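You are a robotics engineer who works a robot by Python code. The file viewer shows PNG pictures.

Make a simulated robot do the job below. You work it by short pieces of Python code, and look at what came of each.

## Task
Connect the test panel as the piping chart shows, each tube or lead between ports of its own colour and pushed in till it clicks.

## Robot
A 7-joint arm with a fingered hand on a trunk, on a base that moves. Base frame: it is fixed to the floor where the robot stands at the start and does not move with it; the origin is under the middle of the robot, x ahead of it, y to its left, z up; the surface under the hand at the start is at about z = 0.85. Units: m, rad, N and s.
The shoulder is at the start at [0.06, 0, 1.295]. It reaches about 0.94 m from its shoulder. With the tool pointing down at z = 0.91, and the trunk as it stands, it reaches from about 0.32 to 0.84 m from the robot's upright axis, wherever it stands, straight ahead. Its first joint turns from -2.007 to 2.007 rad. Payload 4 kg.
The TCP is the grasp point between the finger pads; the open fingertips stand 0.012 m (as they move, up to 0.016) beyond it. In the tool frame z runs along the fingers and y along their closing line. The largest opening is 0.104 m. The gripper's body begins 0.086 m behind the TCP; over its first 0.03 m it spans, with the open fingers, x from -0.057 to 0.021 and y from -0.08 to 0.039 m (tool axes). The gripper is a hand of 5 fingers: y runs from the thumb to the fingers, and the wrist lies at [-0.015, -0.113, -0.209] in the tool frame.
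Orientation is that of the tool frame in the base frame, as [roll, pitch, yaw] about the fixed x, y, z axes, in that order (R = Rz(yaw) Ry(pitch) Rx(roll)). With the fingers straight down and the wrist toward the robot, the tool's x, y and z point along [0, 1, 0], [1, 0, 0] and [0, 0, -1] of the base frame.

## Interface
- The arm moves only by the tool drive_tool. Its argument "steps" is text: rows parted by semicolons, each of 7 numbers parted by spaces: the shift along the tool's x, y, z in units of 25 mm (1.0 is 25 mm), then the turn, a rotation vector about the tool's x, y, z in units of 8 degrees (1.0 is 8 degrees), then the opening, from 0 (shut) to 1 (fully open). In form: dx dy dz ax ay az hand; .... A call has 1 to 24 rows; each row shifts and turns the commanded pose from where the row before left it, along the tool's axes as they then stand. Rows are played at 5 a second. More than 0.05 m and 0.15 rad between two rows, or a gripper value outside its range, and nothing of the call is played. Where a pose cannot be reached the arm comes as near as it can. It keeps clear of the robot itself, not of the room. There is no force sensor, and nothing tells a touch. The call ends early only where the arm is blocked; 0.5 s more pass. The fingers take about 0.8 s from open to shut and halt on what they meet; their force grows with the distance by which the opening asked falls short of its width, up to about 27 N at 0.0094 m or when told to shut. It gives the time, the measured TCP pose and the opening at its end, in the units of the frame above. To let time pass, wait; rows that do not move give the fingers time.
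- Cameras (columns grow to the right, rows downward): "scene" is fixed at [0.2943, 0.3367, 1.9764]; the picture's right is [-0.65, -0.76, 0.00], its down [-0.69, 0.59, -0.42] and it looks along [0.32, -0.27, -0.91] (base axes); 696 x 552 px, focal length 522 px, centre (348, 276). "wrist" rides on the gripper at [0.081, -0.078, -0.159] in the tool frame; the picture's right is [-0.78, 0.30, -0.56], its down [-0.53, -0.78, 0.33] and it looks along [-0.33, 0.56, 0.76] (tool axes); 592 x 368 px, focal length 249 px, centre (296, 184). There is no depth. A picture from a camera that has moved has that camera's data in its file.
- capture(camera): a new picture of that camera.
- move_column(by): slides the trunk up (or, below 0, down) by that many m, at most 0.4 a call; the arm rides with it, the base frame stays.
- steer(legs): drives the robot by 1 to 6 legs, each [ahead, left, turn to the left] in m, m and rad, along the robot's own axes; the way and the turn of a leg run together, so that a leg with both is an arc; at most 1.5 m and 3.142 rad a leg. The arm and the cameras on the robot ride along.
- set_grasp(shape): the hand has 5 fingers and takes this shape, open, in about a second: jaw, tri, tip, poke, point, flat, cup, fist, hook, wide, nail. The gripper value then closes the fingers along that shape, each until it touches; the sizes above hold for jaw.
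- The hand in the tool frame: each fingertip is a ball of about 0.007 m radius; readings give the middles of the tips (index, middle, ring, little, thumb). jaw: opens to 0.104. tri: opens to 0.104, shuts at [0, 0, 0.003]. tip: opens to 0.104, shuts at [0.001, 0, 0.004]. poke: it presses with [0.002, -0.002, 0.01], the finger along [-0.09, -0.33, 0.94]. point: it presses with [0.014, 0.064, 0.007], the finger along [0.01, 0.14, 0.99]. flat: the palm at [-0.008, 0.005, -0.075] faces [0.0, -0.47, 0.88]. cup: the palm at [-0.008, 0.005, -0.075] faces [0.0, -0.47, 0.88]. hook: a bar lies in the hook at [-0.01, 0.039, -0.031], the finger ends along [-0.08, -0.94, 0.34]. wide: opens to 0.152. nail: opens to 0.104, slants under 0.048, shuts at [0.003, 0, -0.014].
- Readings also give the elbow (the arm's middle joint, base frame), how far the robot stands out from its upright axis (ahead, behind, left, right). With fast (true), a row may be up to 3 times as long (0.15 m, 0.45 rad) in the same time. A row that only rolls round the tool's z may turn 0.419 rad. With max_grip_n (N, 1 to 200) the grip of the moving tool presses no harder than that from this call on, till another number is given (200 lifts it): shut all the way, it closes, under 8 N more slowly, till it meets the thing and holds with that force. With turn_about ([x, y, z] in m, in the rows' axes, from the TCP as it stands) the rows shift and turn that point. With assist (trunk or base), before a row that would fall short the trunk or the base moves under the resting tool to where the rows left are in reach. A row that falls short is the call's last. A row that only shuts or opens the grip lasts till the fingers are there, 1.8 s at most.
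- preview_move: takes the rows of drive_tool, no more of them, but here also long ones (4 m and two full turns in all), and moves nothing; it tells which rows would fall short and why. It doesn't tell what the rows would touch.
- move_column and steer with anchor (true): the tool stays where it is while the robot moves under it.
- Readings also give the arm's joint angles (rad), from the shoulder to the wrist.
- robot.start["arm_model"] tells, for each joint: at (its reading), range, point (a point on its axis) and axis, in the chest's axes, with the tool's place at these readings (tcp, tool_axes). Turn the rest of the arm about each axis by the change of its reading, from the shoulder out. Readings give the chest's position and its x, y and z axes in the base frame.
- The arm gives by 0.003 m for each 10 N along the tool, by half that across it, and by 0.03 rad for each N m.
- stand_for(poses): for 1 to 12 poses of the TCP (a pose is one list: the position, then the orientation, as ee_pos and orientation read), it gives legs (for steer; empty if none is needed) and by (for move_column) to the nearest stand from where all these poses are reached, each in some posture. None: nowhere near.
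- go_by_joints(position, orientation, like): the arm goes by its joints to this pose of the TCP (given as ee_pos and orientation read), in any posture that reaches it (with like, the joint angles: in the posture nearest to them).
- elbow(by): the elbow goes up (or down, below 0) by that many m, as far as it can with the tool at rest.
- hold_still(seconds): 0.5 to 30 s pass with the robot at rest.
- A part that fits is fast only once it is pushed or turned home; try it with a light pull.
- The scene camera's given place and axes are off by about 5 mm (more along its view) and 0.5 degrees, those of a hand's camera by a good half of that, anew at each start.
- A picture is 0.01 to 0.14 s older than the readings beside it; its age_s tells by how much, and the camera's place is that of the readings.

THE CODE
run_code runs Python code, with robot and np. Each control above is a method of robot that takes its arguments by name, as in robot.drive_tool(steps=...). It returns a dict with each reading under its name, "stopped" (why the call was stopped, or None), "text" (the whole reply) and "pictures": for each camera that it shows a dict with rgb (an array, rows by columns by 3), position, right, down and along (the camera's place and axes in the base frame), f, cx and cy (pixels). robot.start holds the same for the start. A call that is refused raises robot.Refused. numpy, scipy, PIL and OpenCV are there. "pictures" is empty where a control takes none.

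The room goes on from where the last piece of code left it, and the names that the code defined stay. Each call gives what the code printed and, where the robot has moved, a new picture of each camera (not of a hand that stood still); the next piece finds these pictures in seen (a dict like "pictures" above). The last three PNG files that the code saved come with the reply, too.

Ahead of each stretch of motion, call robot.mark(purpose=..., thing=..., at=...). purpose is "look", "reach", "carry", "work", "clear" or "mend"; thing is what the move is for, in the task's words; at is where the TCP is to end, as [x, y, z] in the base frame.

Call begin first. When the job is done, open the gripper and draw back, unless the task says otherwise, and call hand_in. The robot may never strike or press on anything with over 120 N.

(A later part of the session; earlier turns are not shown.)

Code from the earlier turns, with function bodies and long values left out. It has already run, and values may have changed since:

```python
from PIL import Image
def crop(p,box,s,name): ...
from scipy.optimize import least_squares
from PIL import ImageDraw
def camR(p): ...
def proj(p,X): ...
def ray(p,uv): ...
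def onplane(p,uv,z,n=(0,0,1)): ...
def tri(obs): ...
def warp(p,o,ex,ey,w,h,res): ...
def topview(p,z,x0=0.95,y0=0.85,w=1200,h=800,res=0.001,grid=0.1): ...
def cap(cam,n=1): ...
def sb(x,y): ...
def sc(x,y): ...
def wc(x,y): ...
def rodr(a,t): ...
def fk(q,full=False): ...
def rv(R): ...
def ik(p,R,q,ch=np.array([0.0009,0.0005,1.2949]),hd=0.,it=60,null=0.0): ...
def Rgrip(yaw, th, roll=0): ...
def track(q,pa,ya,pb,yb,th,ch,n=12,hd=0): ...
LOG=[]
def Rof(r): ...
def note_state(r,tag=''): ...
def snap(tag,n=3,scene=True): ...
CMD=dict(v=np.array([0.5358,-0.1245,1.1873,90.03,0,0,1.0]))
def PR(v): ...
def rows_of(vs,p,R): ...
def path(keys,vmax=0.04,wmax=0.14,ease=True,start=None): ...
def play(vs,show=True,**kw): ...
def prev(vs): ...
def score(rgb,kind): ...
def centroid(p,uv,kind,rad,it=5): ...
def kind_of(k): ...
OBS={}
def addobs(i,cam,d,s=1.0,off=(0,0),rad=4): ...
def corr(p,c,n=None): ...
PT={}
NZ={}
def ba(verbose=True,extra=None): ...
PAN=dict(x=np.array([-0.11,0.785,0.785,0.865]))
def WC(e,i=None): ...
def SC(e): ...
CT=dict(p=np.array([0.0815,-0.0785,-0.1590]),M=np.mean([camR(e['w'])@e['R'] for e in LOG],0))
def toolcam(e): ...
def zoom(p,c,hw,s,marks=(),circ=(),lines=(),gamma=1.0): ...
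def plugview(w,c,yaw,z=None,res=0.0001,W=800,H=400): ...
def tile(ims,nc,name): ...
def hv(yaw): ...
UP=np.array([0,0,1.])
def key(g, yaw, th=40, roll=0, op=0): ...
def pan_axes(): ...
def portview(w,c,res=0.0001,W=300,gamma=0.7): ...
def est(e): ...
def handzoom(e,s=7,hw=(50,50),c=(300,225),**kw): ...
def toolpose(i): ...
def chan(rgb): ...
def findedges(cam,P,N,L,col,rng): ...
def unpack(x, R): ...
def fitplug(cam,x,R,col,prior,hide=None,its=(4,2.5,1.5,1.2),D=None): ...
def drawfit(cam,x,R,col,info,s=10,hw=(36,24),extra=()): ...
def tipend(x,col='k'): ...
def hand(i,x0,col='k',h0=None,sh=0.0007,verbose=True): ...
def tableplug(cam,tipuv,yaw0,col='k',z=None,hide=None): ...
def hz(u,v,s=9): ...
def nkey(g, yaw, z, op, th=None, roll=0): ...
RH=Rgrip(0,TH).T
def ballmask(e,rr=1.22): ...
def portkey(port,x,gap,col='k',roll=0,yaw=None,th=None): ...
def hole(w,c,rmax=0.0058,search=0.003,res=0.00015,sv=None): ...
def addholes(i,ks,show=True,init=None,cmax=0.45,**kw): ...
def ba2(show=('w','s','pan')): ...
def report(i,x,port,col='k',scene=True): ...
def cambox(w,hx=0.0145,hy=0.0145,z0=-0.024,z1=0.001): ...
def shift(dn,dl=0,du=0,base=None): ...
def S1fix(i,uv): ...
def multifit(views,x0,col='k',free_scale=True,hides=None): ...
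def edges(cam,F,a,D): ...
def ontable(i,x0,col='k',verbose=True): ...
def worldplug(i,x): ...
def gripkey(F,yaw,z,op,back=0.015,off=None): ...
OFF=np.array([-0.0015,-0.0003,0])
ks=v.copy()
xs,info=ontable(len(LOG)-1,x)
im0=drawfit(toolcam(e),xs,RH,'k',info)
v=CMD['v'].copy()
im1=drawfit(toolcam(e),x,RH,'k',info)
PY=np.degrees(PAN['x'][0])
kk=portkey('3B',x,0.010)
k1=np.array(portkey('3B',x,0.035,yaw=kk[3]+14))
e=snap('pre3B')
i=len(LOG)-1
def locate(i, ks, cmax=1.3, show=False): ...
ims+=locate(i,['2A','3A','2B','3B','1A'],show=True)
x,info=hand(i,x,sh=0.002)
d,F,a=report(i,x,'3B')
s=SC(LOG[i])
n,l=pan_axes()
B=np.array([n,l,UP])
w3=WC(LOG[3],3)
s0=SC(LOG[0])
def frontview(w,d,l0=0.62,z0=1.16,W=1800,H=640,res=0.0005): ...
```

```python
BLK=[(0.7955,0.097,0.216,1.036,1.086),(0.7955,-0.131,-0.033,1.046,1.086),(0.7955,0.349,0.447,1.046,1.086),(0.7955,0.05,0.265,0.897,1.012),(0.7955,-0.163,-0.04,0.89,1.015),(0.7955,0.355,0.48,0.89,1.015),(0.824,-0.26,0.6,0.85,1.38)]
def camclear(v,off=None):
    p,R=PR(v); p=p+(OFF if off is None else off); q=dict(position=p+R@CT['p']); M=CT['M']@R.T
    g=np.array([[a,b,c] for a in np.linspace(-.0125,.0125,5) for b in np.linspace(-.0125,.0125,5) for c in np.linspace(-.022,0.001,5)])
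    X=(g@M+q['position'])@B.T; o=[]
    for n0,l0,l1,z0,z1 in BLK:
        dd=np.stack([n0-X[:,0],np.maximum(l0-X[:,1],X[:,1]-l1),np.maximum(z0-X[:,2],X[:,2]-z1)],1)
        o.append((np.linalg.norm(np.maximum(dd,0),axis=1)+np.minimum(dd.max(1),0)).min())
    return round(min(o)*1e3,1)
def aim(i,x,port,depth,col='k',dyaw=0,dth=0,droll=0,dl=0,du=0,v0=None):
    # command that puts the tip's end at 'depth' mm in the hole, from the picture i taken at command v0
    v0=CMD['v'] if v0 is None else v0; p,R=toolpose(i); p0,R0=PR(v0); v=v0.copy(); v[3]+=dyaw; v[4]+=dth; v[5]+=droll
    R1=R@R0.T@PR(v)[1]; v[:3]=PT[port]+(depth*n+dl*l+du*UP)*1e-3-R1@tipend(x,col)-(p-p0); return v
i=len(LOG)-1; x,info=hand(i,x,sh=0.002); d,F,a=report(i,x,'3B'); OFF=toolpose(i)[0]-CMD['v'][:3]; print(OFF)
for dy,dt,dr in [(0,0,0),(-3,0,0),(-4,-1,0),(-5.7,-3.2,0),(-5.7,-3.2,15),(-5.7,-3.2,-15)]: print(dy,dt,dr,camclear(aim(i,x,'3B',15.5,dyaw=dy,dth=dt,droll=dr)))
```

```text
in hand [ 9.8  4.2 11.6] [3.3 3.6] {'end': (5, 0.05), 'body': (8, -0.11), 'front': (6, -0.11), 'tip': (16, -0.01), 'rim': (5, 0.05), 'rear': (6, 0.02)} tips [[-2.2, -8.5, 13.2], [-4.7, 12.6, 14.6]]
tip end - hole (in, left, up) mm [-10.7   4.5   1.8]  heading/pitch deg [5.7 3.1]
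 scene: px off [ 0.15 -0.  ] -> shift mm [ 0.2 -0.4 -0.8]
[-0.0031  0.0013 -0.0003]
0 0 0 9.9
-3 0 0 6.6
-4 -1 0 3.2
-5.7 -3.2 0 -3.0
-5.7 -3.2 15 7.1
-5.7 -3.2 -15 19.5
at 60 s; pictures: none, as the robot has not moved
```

```python
def square(x,roll,Rerr=np.eye(3),part=1.0):
    a=unpack(x,RH)[1]
    s=least_squares(lambda u:(B@Rerr@Rgrip(u[0],u[1],roll)@a)[1:],[PY,30]); return s.x
def aimsq(i,x,port,depth,roll,col='k',dl=0,du=0,v0=None):
    v0=CMD['v'] if v0 is None else v0
    u=square(x,roll,toolpose(i)[1]@PR(v0)[1].T)
    return aim(i,x,port,depth,col,u[0]-v0[3],u[1]-v0[4],roll-v0[5],dl,du,v0)
for dr in (-8,-12): print(camclear(aimsq(i,x,'3B',16.5,dr)))
v=aimsq(i,x,'3B',-3,-12,dl=0.2,du=0.4); print(v)
robot.mark(purpose='work',thing='black tube, first plug into 3B',at=list(aimsq(i,x,'3B',13.5,-12)[:3]))
r=play(path([v],vmax=0.01,wmax=0.08)); e=snap('near3B'); i=len(LOG)-1
x,info=hand(i,x,sh=0.002); s=SC(e); d,F,a=report(i,x,'3B')
tile([drawfit(toolcam(e),x,RH,'k',info,hw=(42,30)),zoom(s,proj(s,PT['3B']),(21,15),20,gamma=0.7,marks=[F,F+a*0.0135,PT['3B']])],2,'a.png')
zoom(WC(e),(255,200),(60,110),6,gamma=0.7,marks=[PT[k] for k in ['2A','3A','4A','2B','3B','4B']]).save('b.png')
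```

```text
5.6
16.1
[  0.7749   0.0432   0.9082  -9.6834  27.4552 -12.       0.    ]
t 61.5 pos [0.7729 0.0438 0.9069] err mm [-2.   0.6 -1.3] deg [ 0.32 -0.14  0.08] open 0.0047 q [-0.48  1.19 -0.44  1.48  2.25 -0.74 -0.23] elb [0.4899, 0.2707, 1.3415] chest [0.1425, 0.1211, 1.2105]
in hand [ 9.8  4.2 11.7] [3.8 5.3] {'end': (5, 0.09), 'body': (9, -0.07), 'front': (6, 0.01), 'tip': (16, -0.15), 'rim': (5, -0.04), 'rear': (6, 0.04)} tips [[-2.2, -8.5, 13.2], [-4.7, 12.6, 14.6]]
tip end - hole (in, left, up) mm [-2.3  1.2  0.8]  heading/pitch deg [0.9 1.9]
 scene: px off [ 0.23 -0.32] -> shift mm [ 0.3 -0.8 -0.5]
at 61 s; pictures: scene, wrist, a.png, b.png
```

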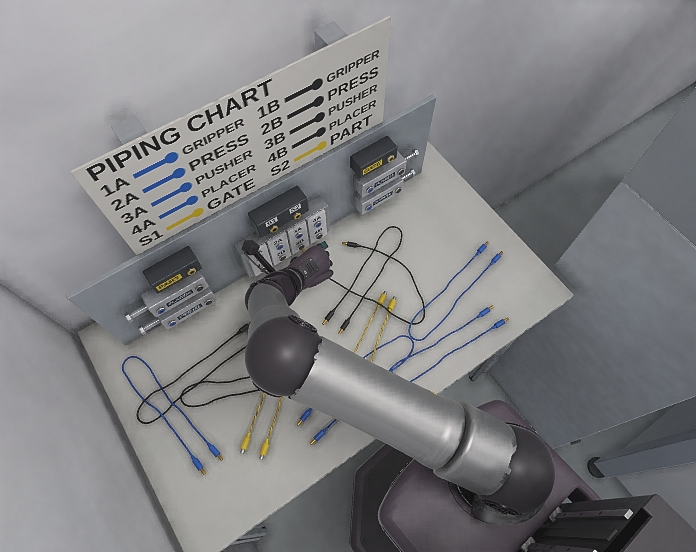

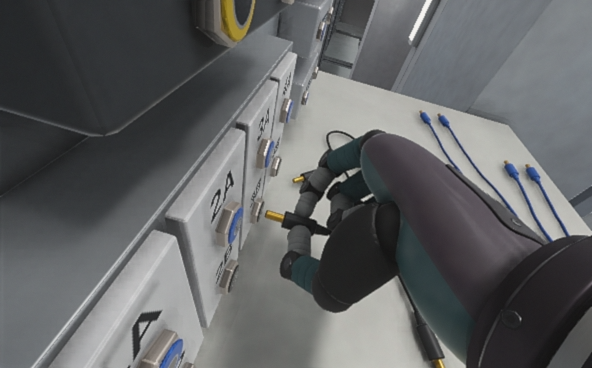

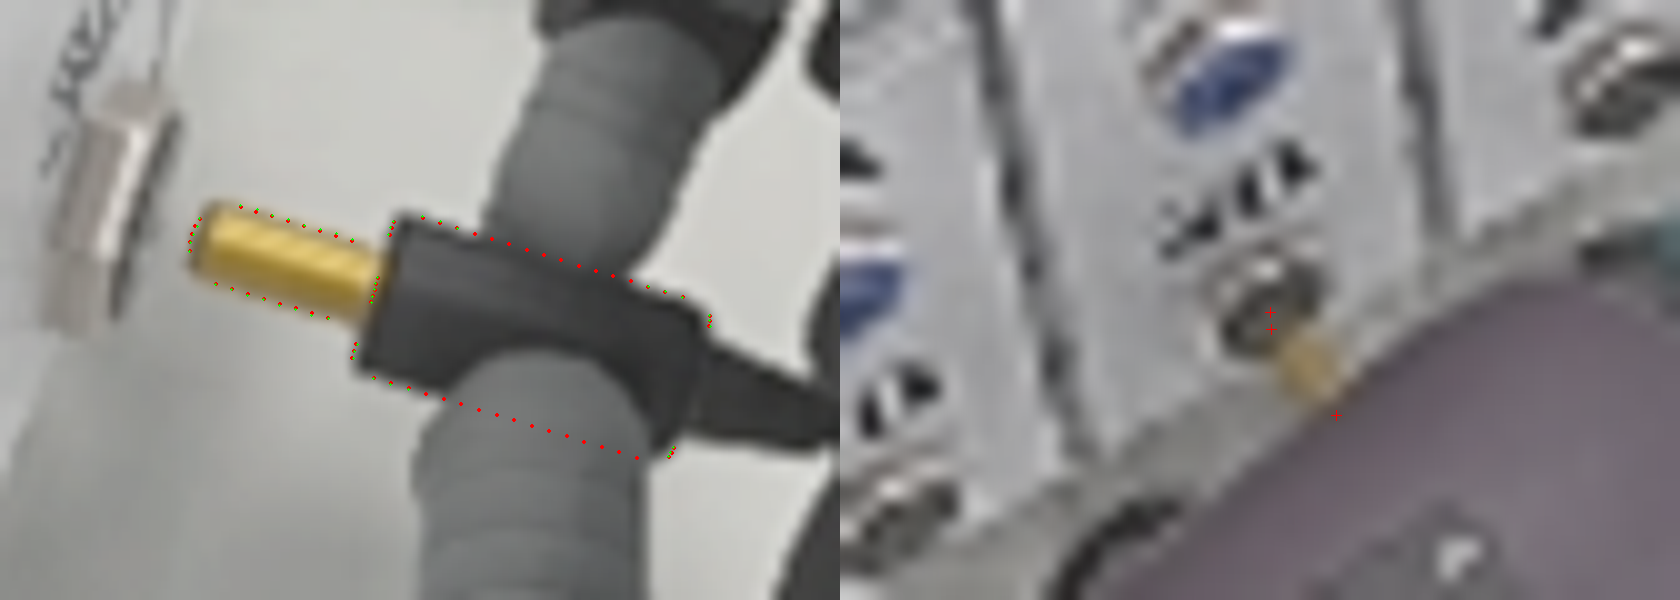

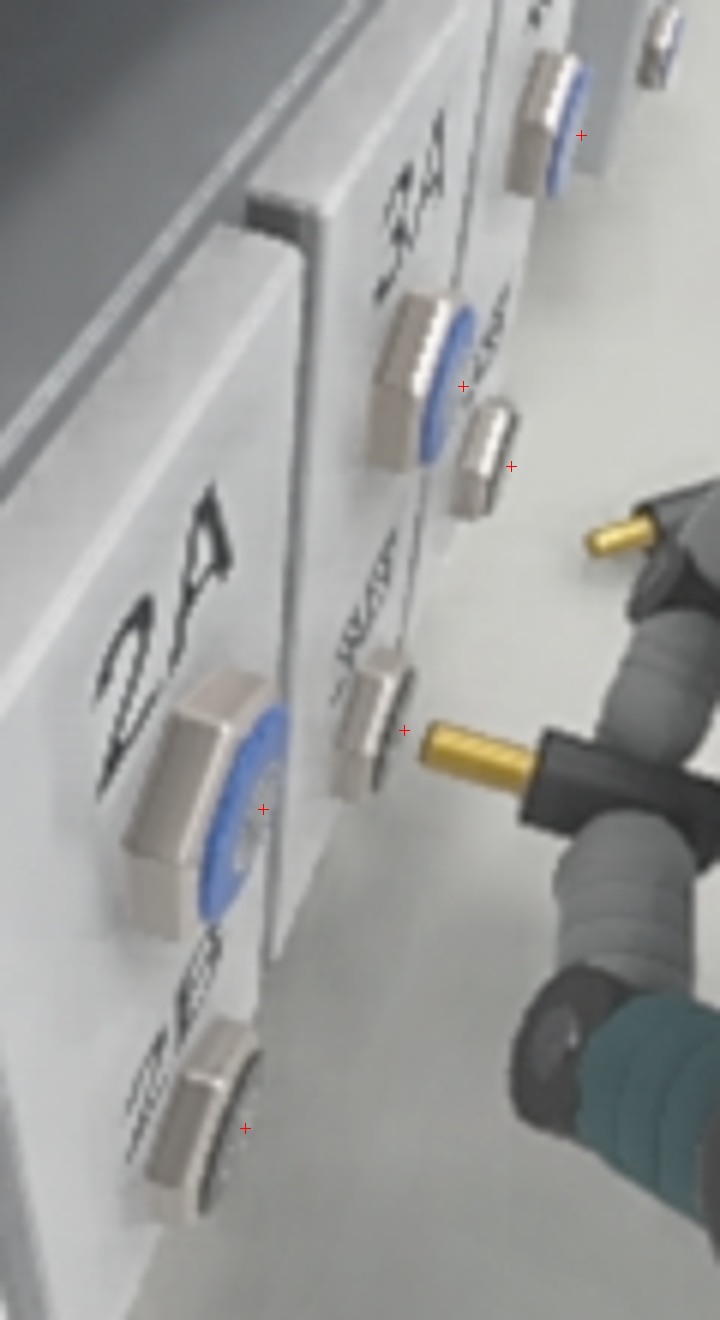

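```python
r=play([shift(1,-1.0,-0.4),shift(3,-1.0,-0.4),shift(5,-1.0,-0.4),shift(7,-1.0,-0.4)]); e=snap('in3B'); i=len(LOG)-1
print(B@LOG[-2]['p']*1e3,B@e['p']*1e3,B@toolpose(i-1)[0]*1e3,B@toolpose(i)[0]*1e3, r['fingertips'])
tile([zoom(LOG[j]['w'],(285,218),(40,30),10,gamma=0.6) for j in (i-1,i)],2,'a.png')
```

```text
t 62.8 pos [0.7809 0.0429 0.9061] err mm [-0.8  1.5 -1.7] deg [ 0.27 -0.2   0.11] open 0.0048 q [-0.47  1.2  -0.44  1.45  2.25 -0.75 -0.25] elb [0.4907, 0.2671, 1.3357] chest [0.1422, 0.1214, 1.2105]
[763.6681 126.9011 906.9   ] [771.7185 126.8692 906.1   ] [763.3028 128.1577 907.5241] [769.8576 127.6649 906.004 ] [[0.0039, 0.0081, -0.0121], [-0.0086, -0.0029, -0.0588], [-0.0251, -0.0042, -0.0656], [-0.0372, -0.006, -0.0714], [0.0032, -0.0126, -0.015]]
at 63 s; pictures: scene, wrist, a.png
```

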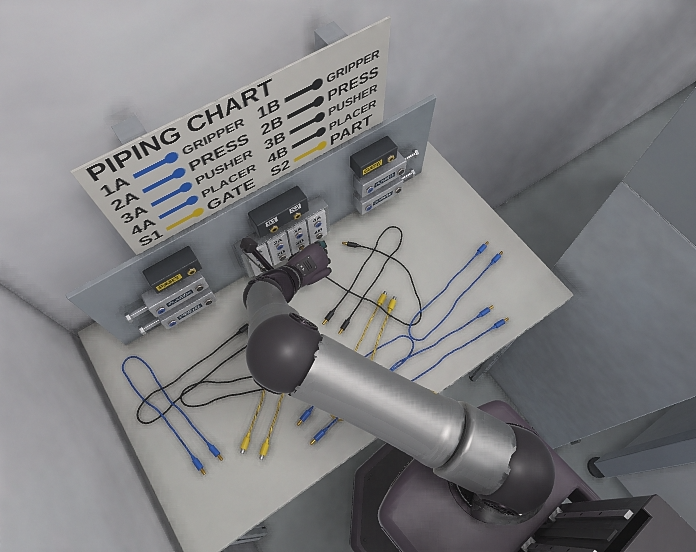

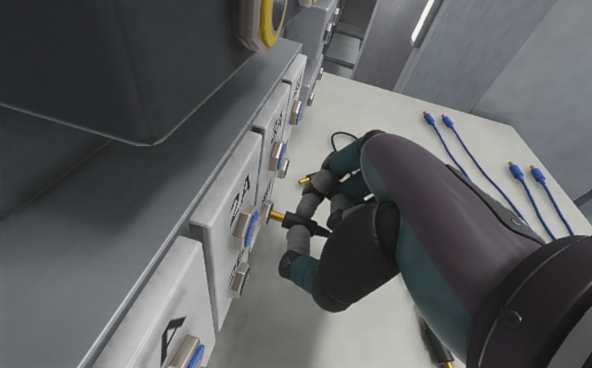

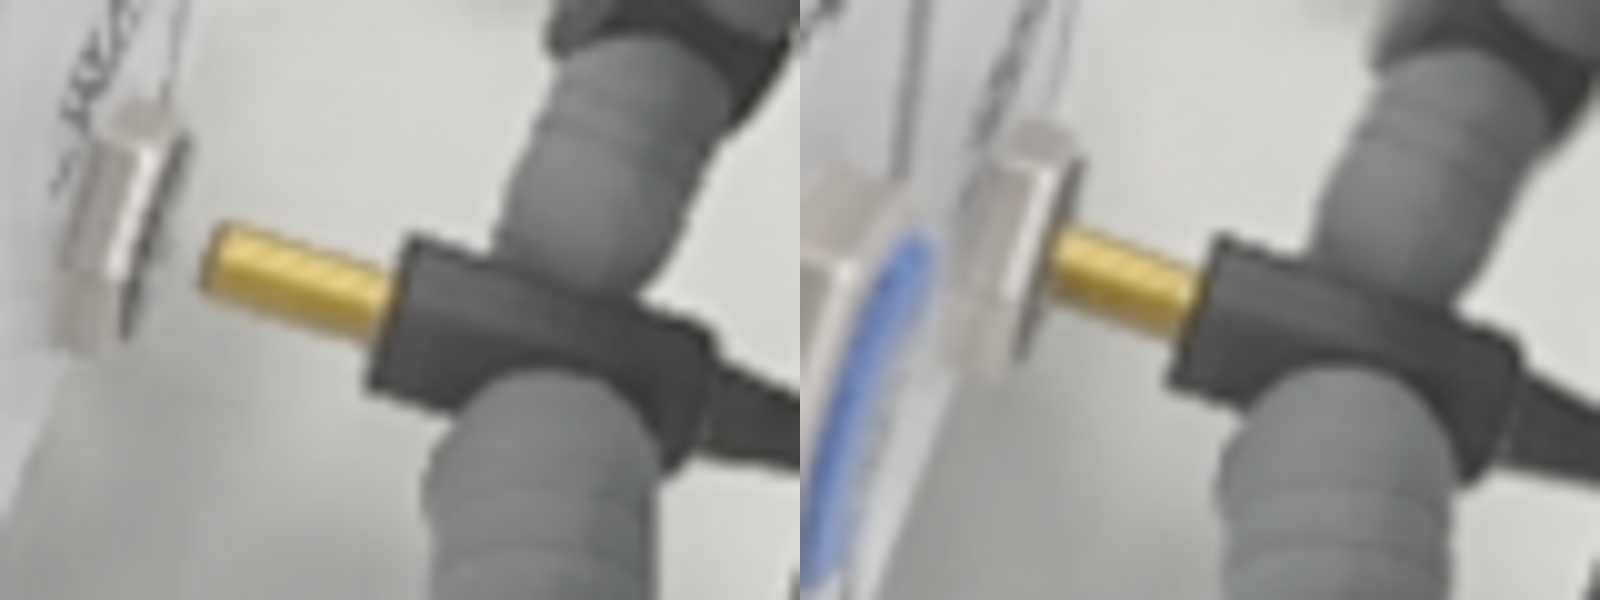

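```python
r=play([shift(s_) for s_ in (2.5,5,7.5,9.5,11)]); e=snap('home3B'); i=len(LOG)-1
print(B@LOG[-2]['p']*1e3,B@e['p']*1e3,B@toolpose(i-1)[0]*1e3,B@toolpose(i)[0]*1e3, r['fingertips'])
tile([zoom(LOG[j]['w'],(285,218),(40,30),10,gamma=0.6) for j in (i-1,i)],2,'a.png')
```

```text
t 64.6 pos [0.7854 0.0406 0.906 ] err mm [-7.3  0.4 -1.8] deg [0.03 0.05 0.32] open 0.0047 q [-0.45  1.21 -0.43  1.42  2.25 -0.76 -0.27] elb [0.4926, 0.2654, 1.3329] chest [0.14, 0.1217, 1.2107]
[771.7185 126.8692 906.1   ] [776.4403 125.0679 906.    ] [769.8576 127.6649 906.004 ] [776.9326 127.1577 907.4141] [[0.0044, 0.0062, -0.0149], [-0.0086, -0.0029, -0.0588], [-0.0251, -0.0042, -0.0656], [-0.0372, -0.006, -0.0714], [0.0021, -0.0136, -0.0157]]
at 65 s; pictures: scene, wrist, a.png
```

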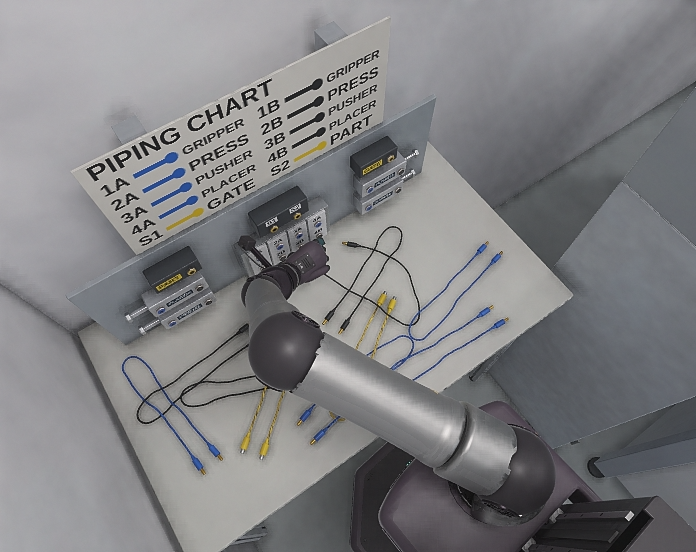

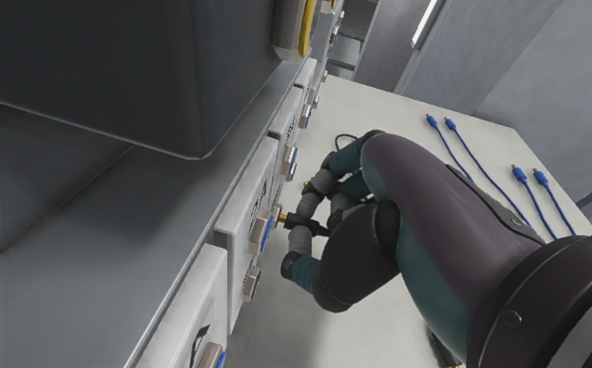

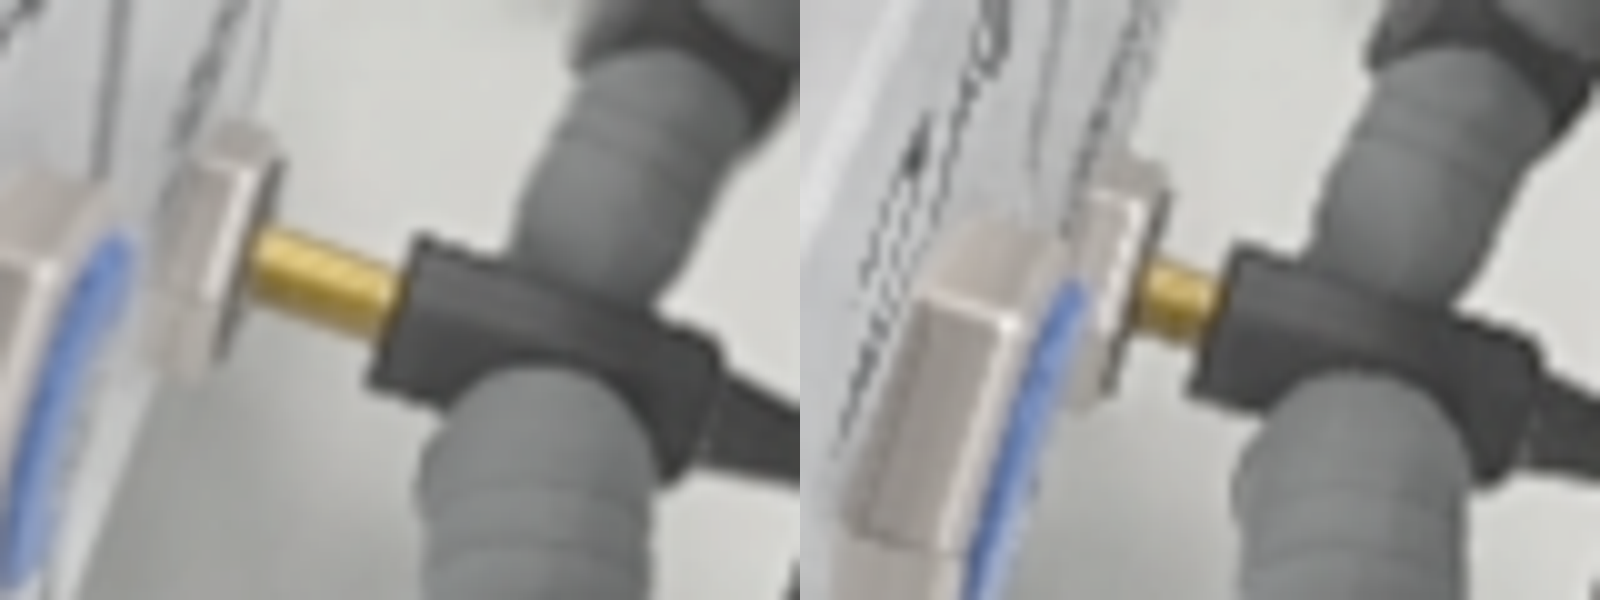

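```python
r=play([shift(s_) for s_ in (1.5,3)]); e=snap('home3B2'); i=len(LOG)-1
print(B@LOG[-2]['p']*1e3,B@e['p']*1e3,B@toolpose(i-1)[0]*1e3,B@toolpose(i)[0]*1e3, r['fingertips'])
tile([zoom(LOG[j]['w'],(285,218),(40,30),10,gamma=0.6) for j in (i-1,i)],2,'a.png')
```

```text
t 65.3 pos [0.7885 0.0407 0.9073] err mm [-7.2  0.8 -0.5] deg [0.03 0.05 0.21] open 0.0048 q [-0.46  1.22 -0.44  1.4   2.28 -0.76 -0.29] elb [0.494, 0.2633, 1.329] chest [0.1394, 0.1223, 1.2099]
[776.4403 125.0679 906.    ] [779.5114 125.5017 907.3   ] [776.9326 127.1577 907.4141] [779.1835 126.4935 906.6533] [[0.0043, 0.0077, -0.014], [-0.0086, -0.0029, -0.0588], [-0.0251, -0.0042, -0.0656], [-0.0372, -0.006, -0.0714], [0.0021, -0.0136, -0.0157]]
at 65 s; pictures: scene, wrist, a.png
```

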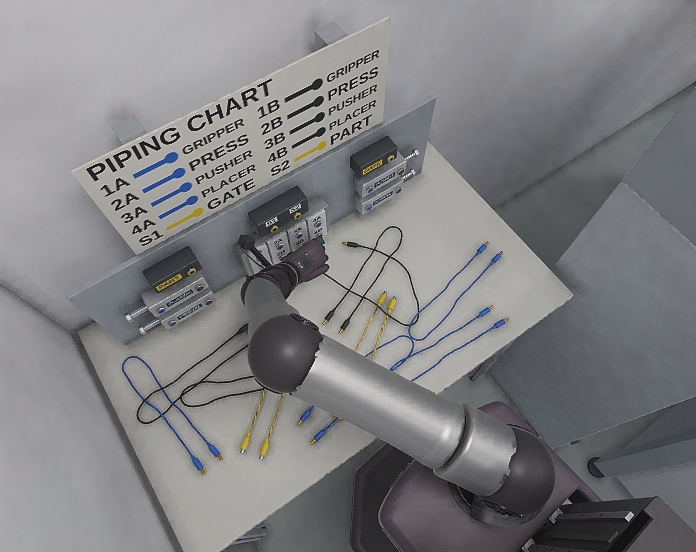

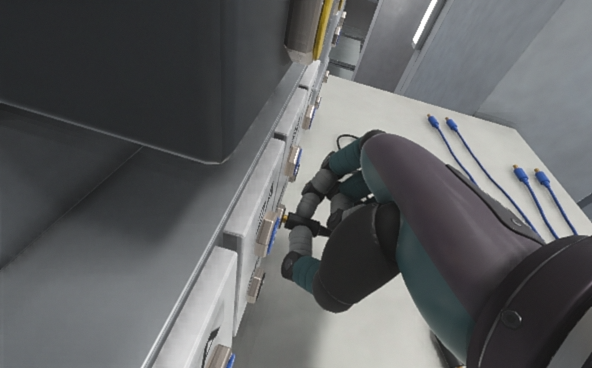

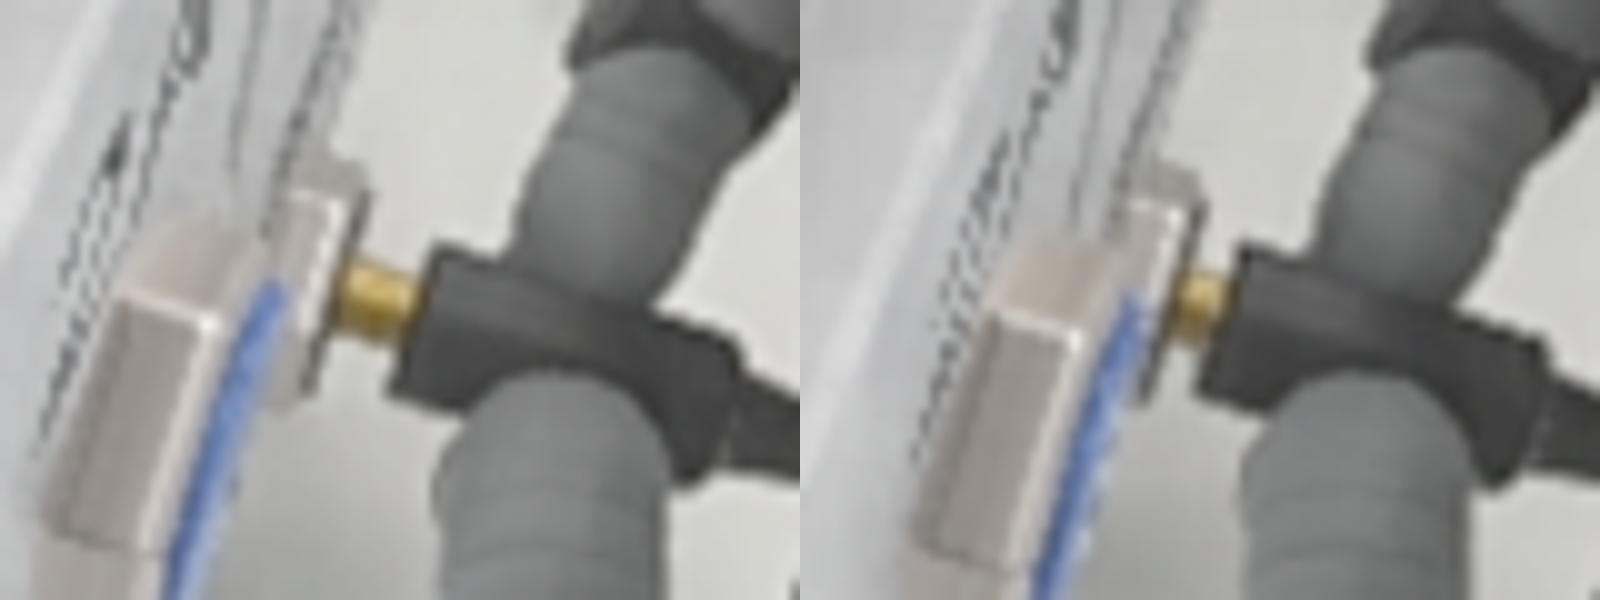

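```python
print(camclear(shift(5),off=OFF-0.004*n))
r=play([shift(s_) for s_ in (2,3.7,5)]); e=snap('home3B3'); i=len(LOG)-1
print(B@LOG[-2]['p']*1e3,B@e['p']*1e3,B@toolpose(i-1)[0]*1e3,B@toolpose(i)[0]*1e3, r['fingertips'])
tile([zoom(LOG[j]['w'],(285,218),(40,30),10,gamma=0.6) for j in (i-1,i)],2,'a.png')
```

```text
14.8
t 66.4 pos [0.792  0.0411 0.9073] err mm [-8.6  1.7 -0.5] deg [0.03 0.05 0.21] open 0.0052 q [-0.45  1.22 -0.44  1.39  2.28 -0.76 -0.3 ] elb [0.4977, 0.2624, 1.33] chest [0.1392, 0.1211, 1.2101]
[779.5114 125.5017 907.3   ] [782.9479 126.2768 907.3   ] [779.1835 126.4935 906.6533] [782.8388 127.3647 906.1176] [[0.0043, 0.0077, -0.014], [-0.0086, -0.0029, -0.0588], [-0.0251, -0.0042, -0.0656], [-0.0372, -0.006, -0.0714], [0.001, -0.0123, -0.0165]]
at 66 s; pictures: scene, wrist, a.png
```

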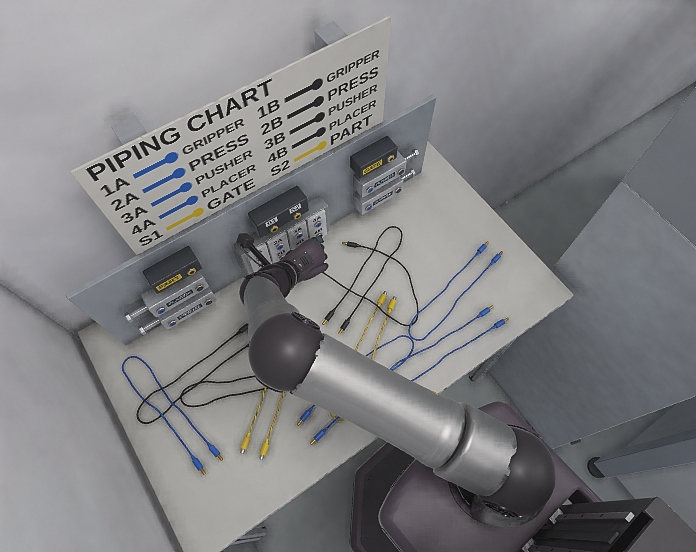

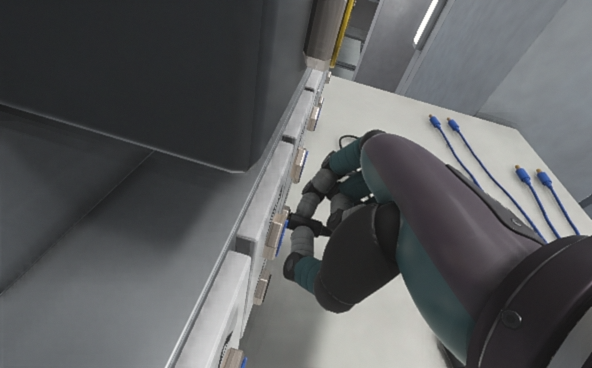

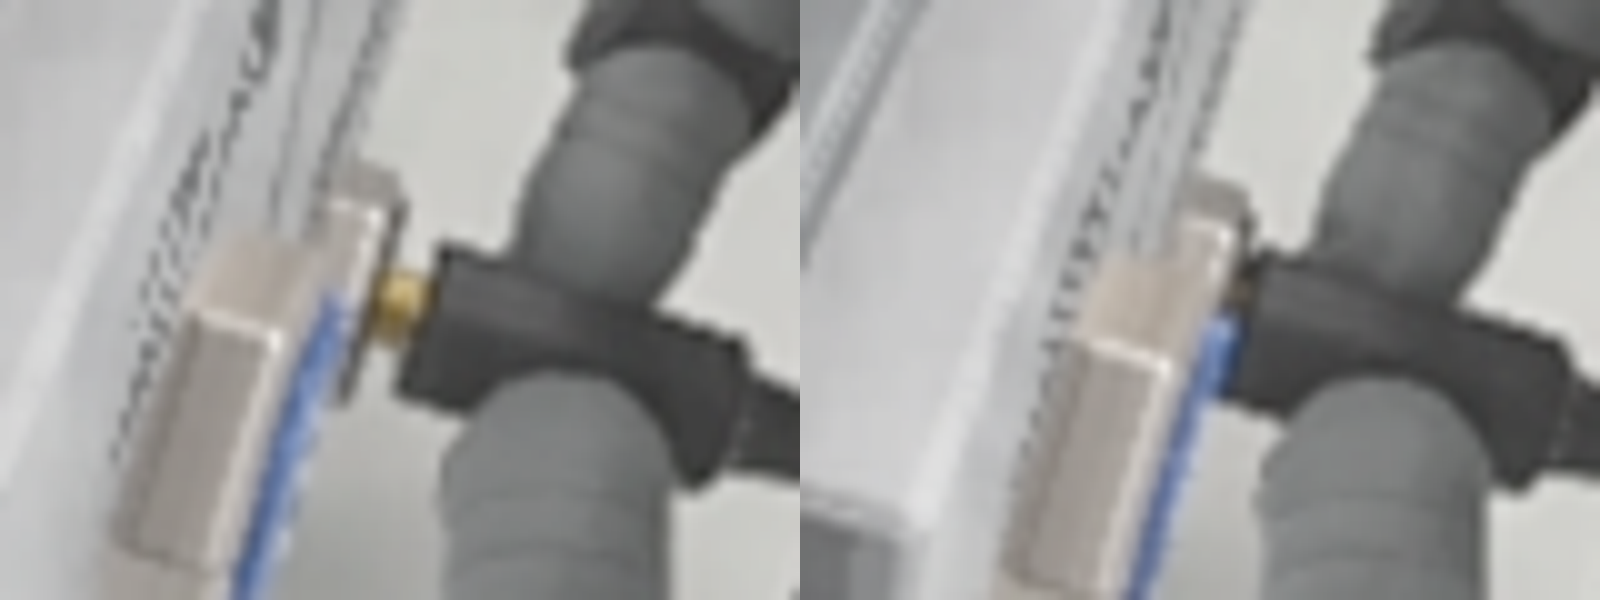

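```python
r=play([shift(s_) for s_ in (1.3,2.5)]); e=snap('home3B4'); i=len(LOG)-1
print(B@e['p']*1e3,B@toolpose(i)[0]*1e3, r['fingertips'])
r=play([shift(-s_) for s_ in (4,8,11,13)]); e=snap('pull3B'); i=len(LOG)-1
print(B@e['p']*1e3,B@toolpose(i)[0]*1e3, r['fingertips'])
tile([zoom(LOG[j]['w'],(285,218),(40,30),10,gamma=0.6) for j in (i-2,i-1,i)],2,'a.png')
```

```text
t 67.0 pos [0.7936 0.0402 0.9064] err mm [-9.5  1.1 -1.4] deg [-0.07  0.11 -0.02] open 0.0052 q [-0.45  1.22 -0.44  1.38  2.28 -0.77 -0.3 ] elb [0.4992, 0.2624, 1.3267] chest [0.139, 0.1212, 1.2101]
[784.6356 125.5546 906.4   ] [783.9746 126.937  906.857 ] [[0.0038, 0.008, -0.0126], [-0.0086, -0.0029, -0.0588], [-0.0251, -0.0042, -0.0656], [-0.0372, -0.006, -0.0714], [0.0002, -0.0123, -0.0161]]
t 68.2 pos [0.791  0.0423 0.9073] err mm [ 0.8  1.8 -0.5] deg [ 0.07 -0.13  0.35] open 0.0046 q [-0.46  1.21 -0.44  1.41  2.27 -0.76 -0.28] elb [0.4945, 0.2658, 1.3342] chest [0.1431, 0.1198, 1.2085]
[781.8243 127.362  907.3   ] [781.8886 128.3601 907.0843] [[0.0038, 0.008, -0.0126], [-0.0086, -0.0029, -0.0588], [-0.0251, -0.0042, -0.0656], [-0.0372, -0.006, -0.0714], [0.0023, -0.0132, -0.0144]]
at 68 s; pictures: scene, wrist, a.png
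```

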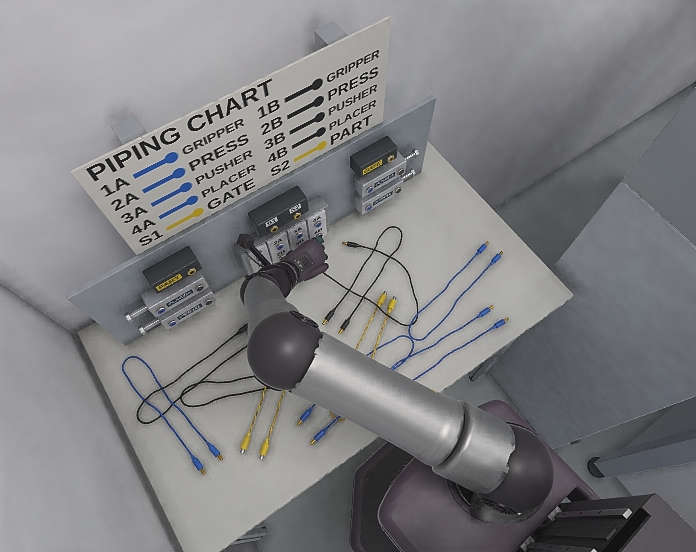

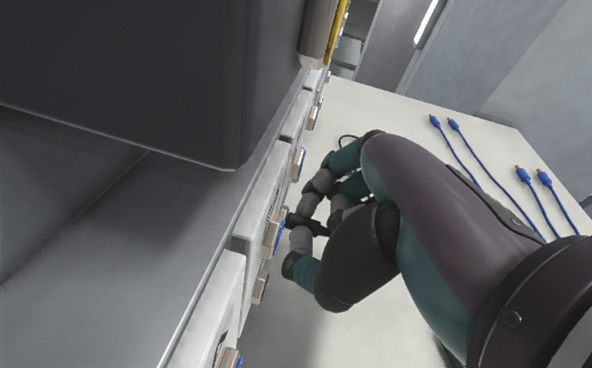

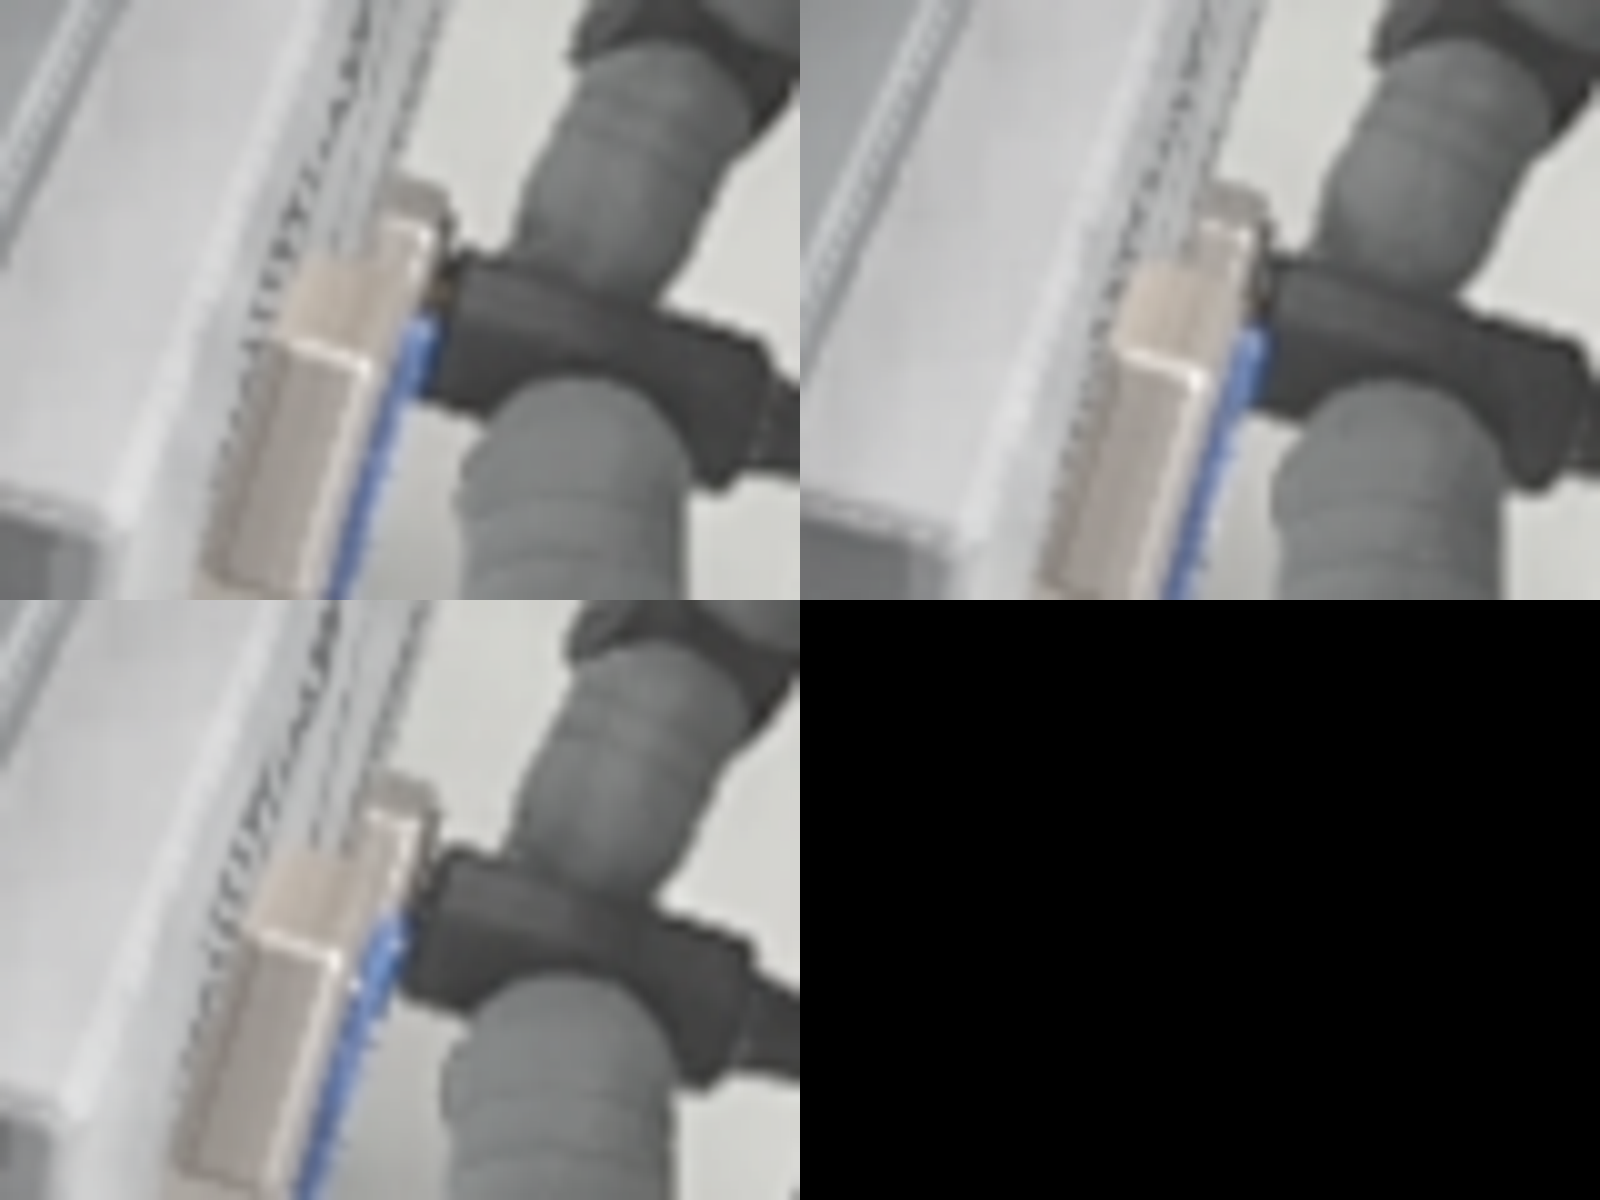

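```python
r=play([shift(-s_) for s_ in (2,3.5)]); e=snap('pull3B2'); i=len(LOG)-1
print(B@e['p']*1e3,B@toolpose(i)[0]*1e3, r['fingertips'])
tile([zoom(LOG[j]['w'],(285,218),(40,30),10,gamma=0.6) for j in (i-1,i)],2,'a.png')
```

```text
t 68.9 pos [0.7893 0.0417 0.9083] err mm [2.6 0.8 0.5] deg [ 0.07 -0.13  0.35] open 0.0041 q [-0.46  1.21 -0.44  1.42  2.26 -0.75 -0.28] elb [0.4943, 0.2634, 1.3346] chest [0.1435, 0.1198, 1.2085]
[780.1989 126.5821 908.3   ] [780.914  128.0069 907.0272] [[0.0038, 0.008, -0.0126], [-0.0086, -0.0029, -0.0588], [-0.0251, -0.0042, -0.0656], [-0.0372, -0.006, -0.0714], [0.0023, -0.0132, -0.0144]]
at 69 s; pictures: scene, wrist, a.png
```

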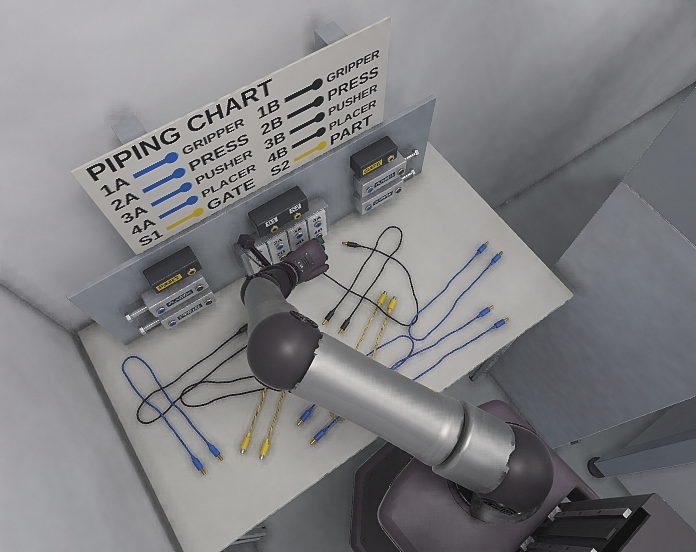

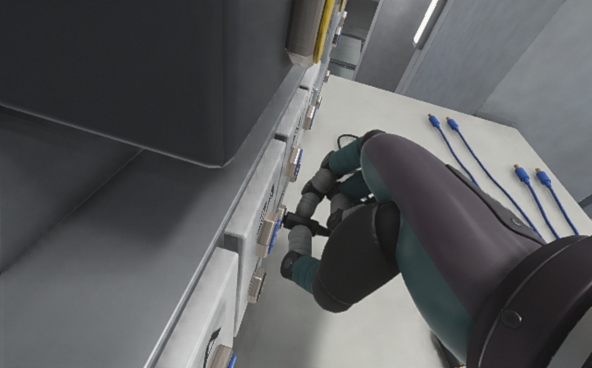

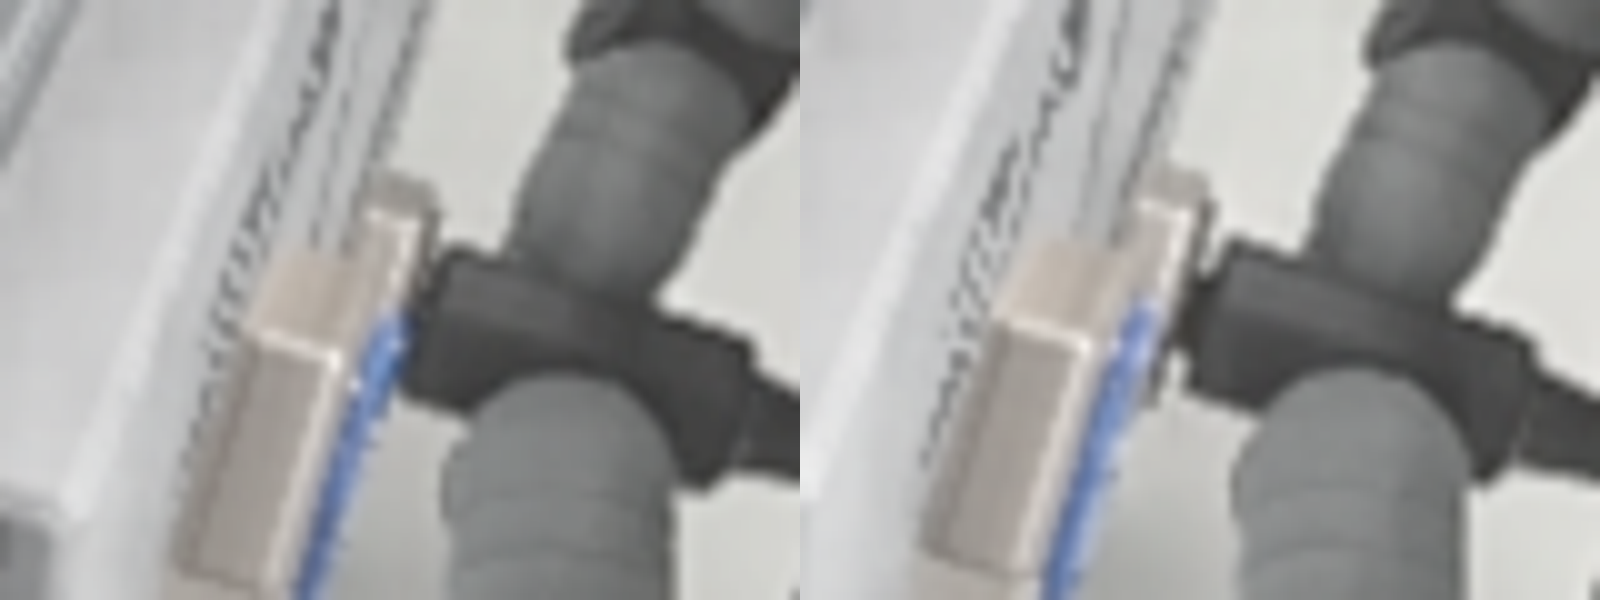

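```python
r=play([shift(s_) for s_ in (3.5,6.5)]); e=snap('neutral3B'); i=len(LOG)-1
print(B@e['p']*1e3,B@toolpose(i)[0]*1e3, r['fingertips'])
tile([zoom(LOG[j]['w'],(285,218),(20,15),20,gamma=0.45) for j in (i-6,i-3,i-2,i-1,i)],2,'a.png')
```

```text
t 69.7 pos [0.7894 0.0417 0.9084] err mm [-3.8  1.5  0.6] deg [0.19 0.15 0.17] open 0.0042 q [-0.45  1.21 -0.44  1.41  2.27 -0.76 -0.29] elb [0.4939, 0.2642, 1.3326] chest [0.1415, 0.121, 1.2092]
[780.2983 126.5929 908.4   ] [778.9951 127.7575 906.7774] [[0.0038, 0.008, -0.0126], [-0.0086, -0.0029, -0.0588], [-0.0251, -0.0042, -0.0656], [-0.0372, -0.006, -0.0714], [0.0023, -0.0132, -0.0144]]
at 70 s; pictures: scene, wrist, a.png
```

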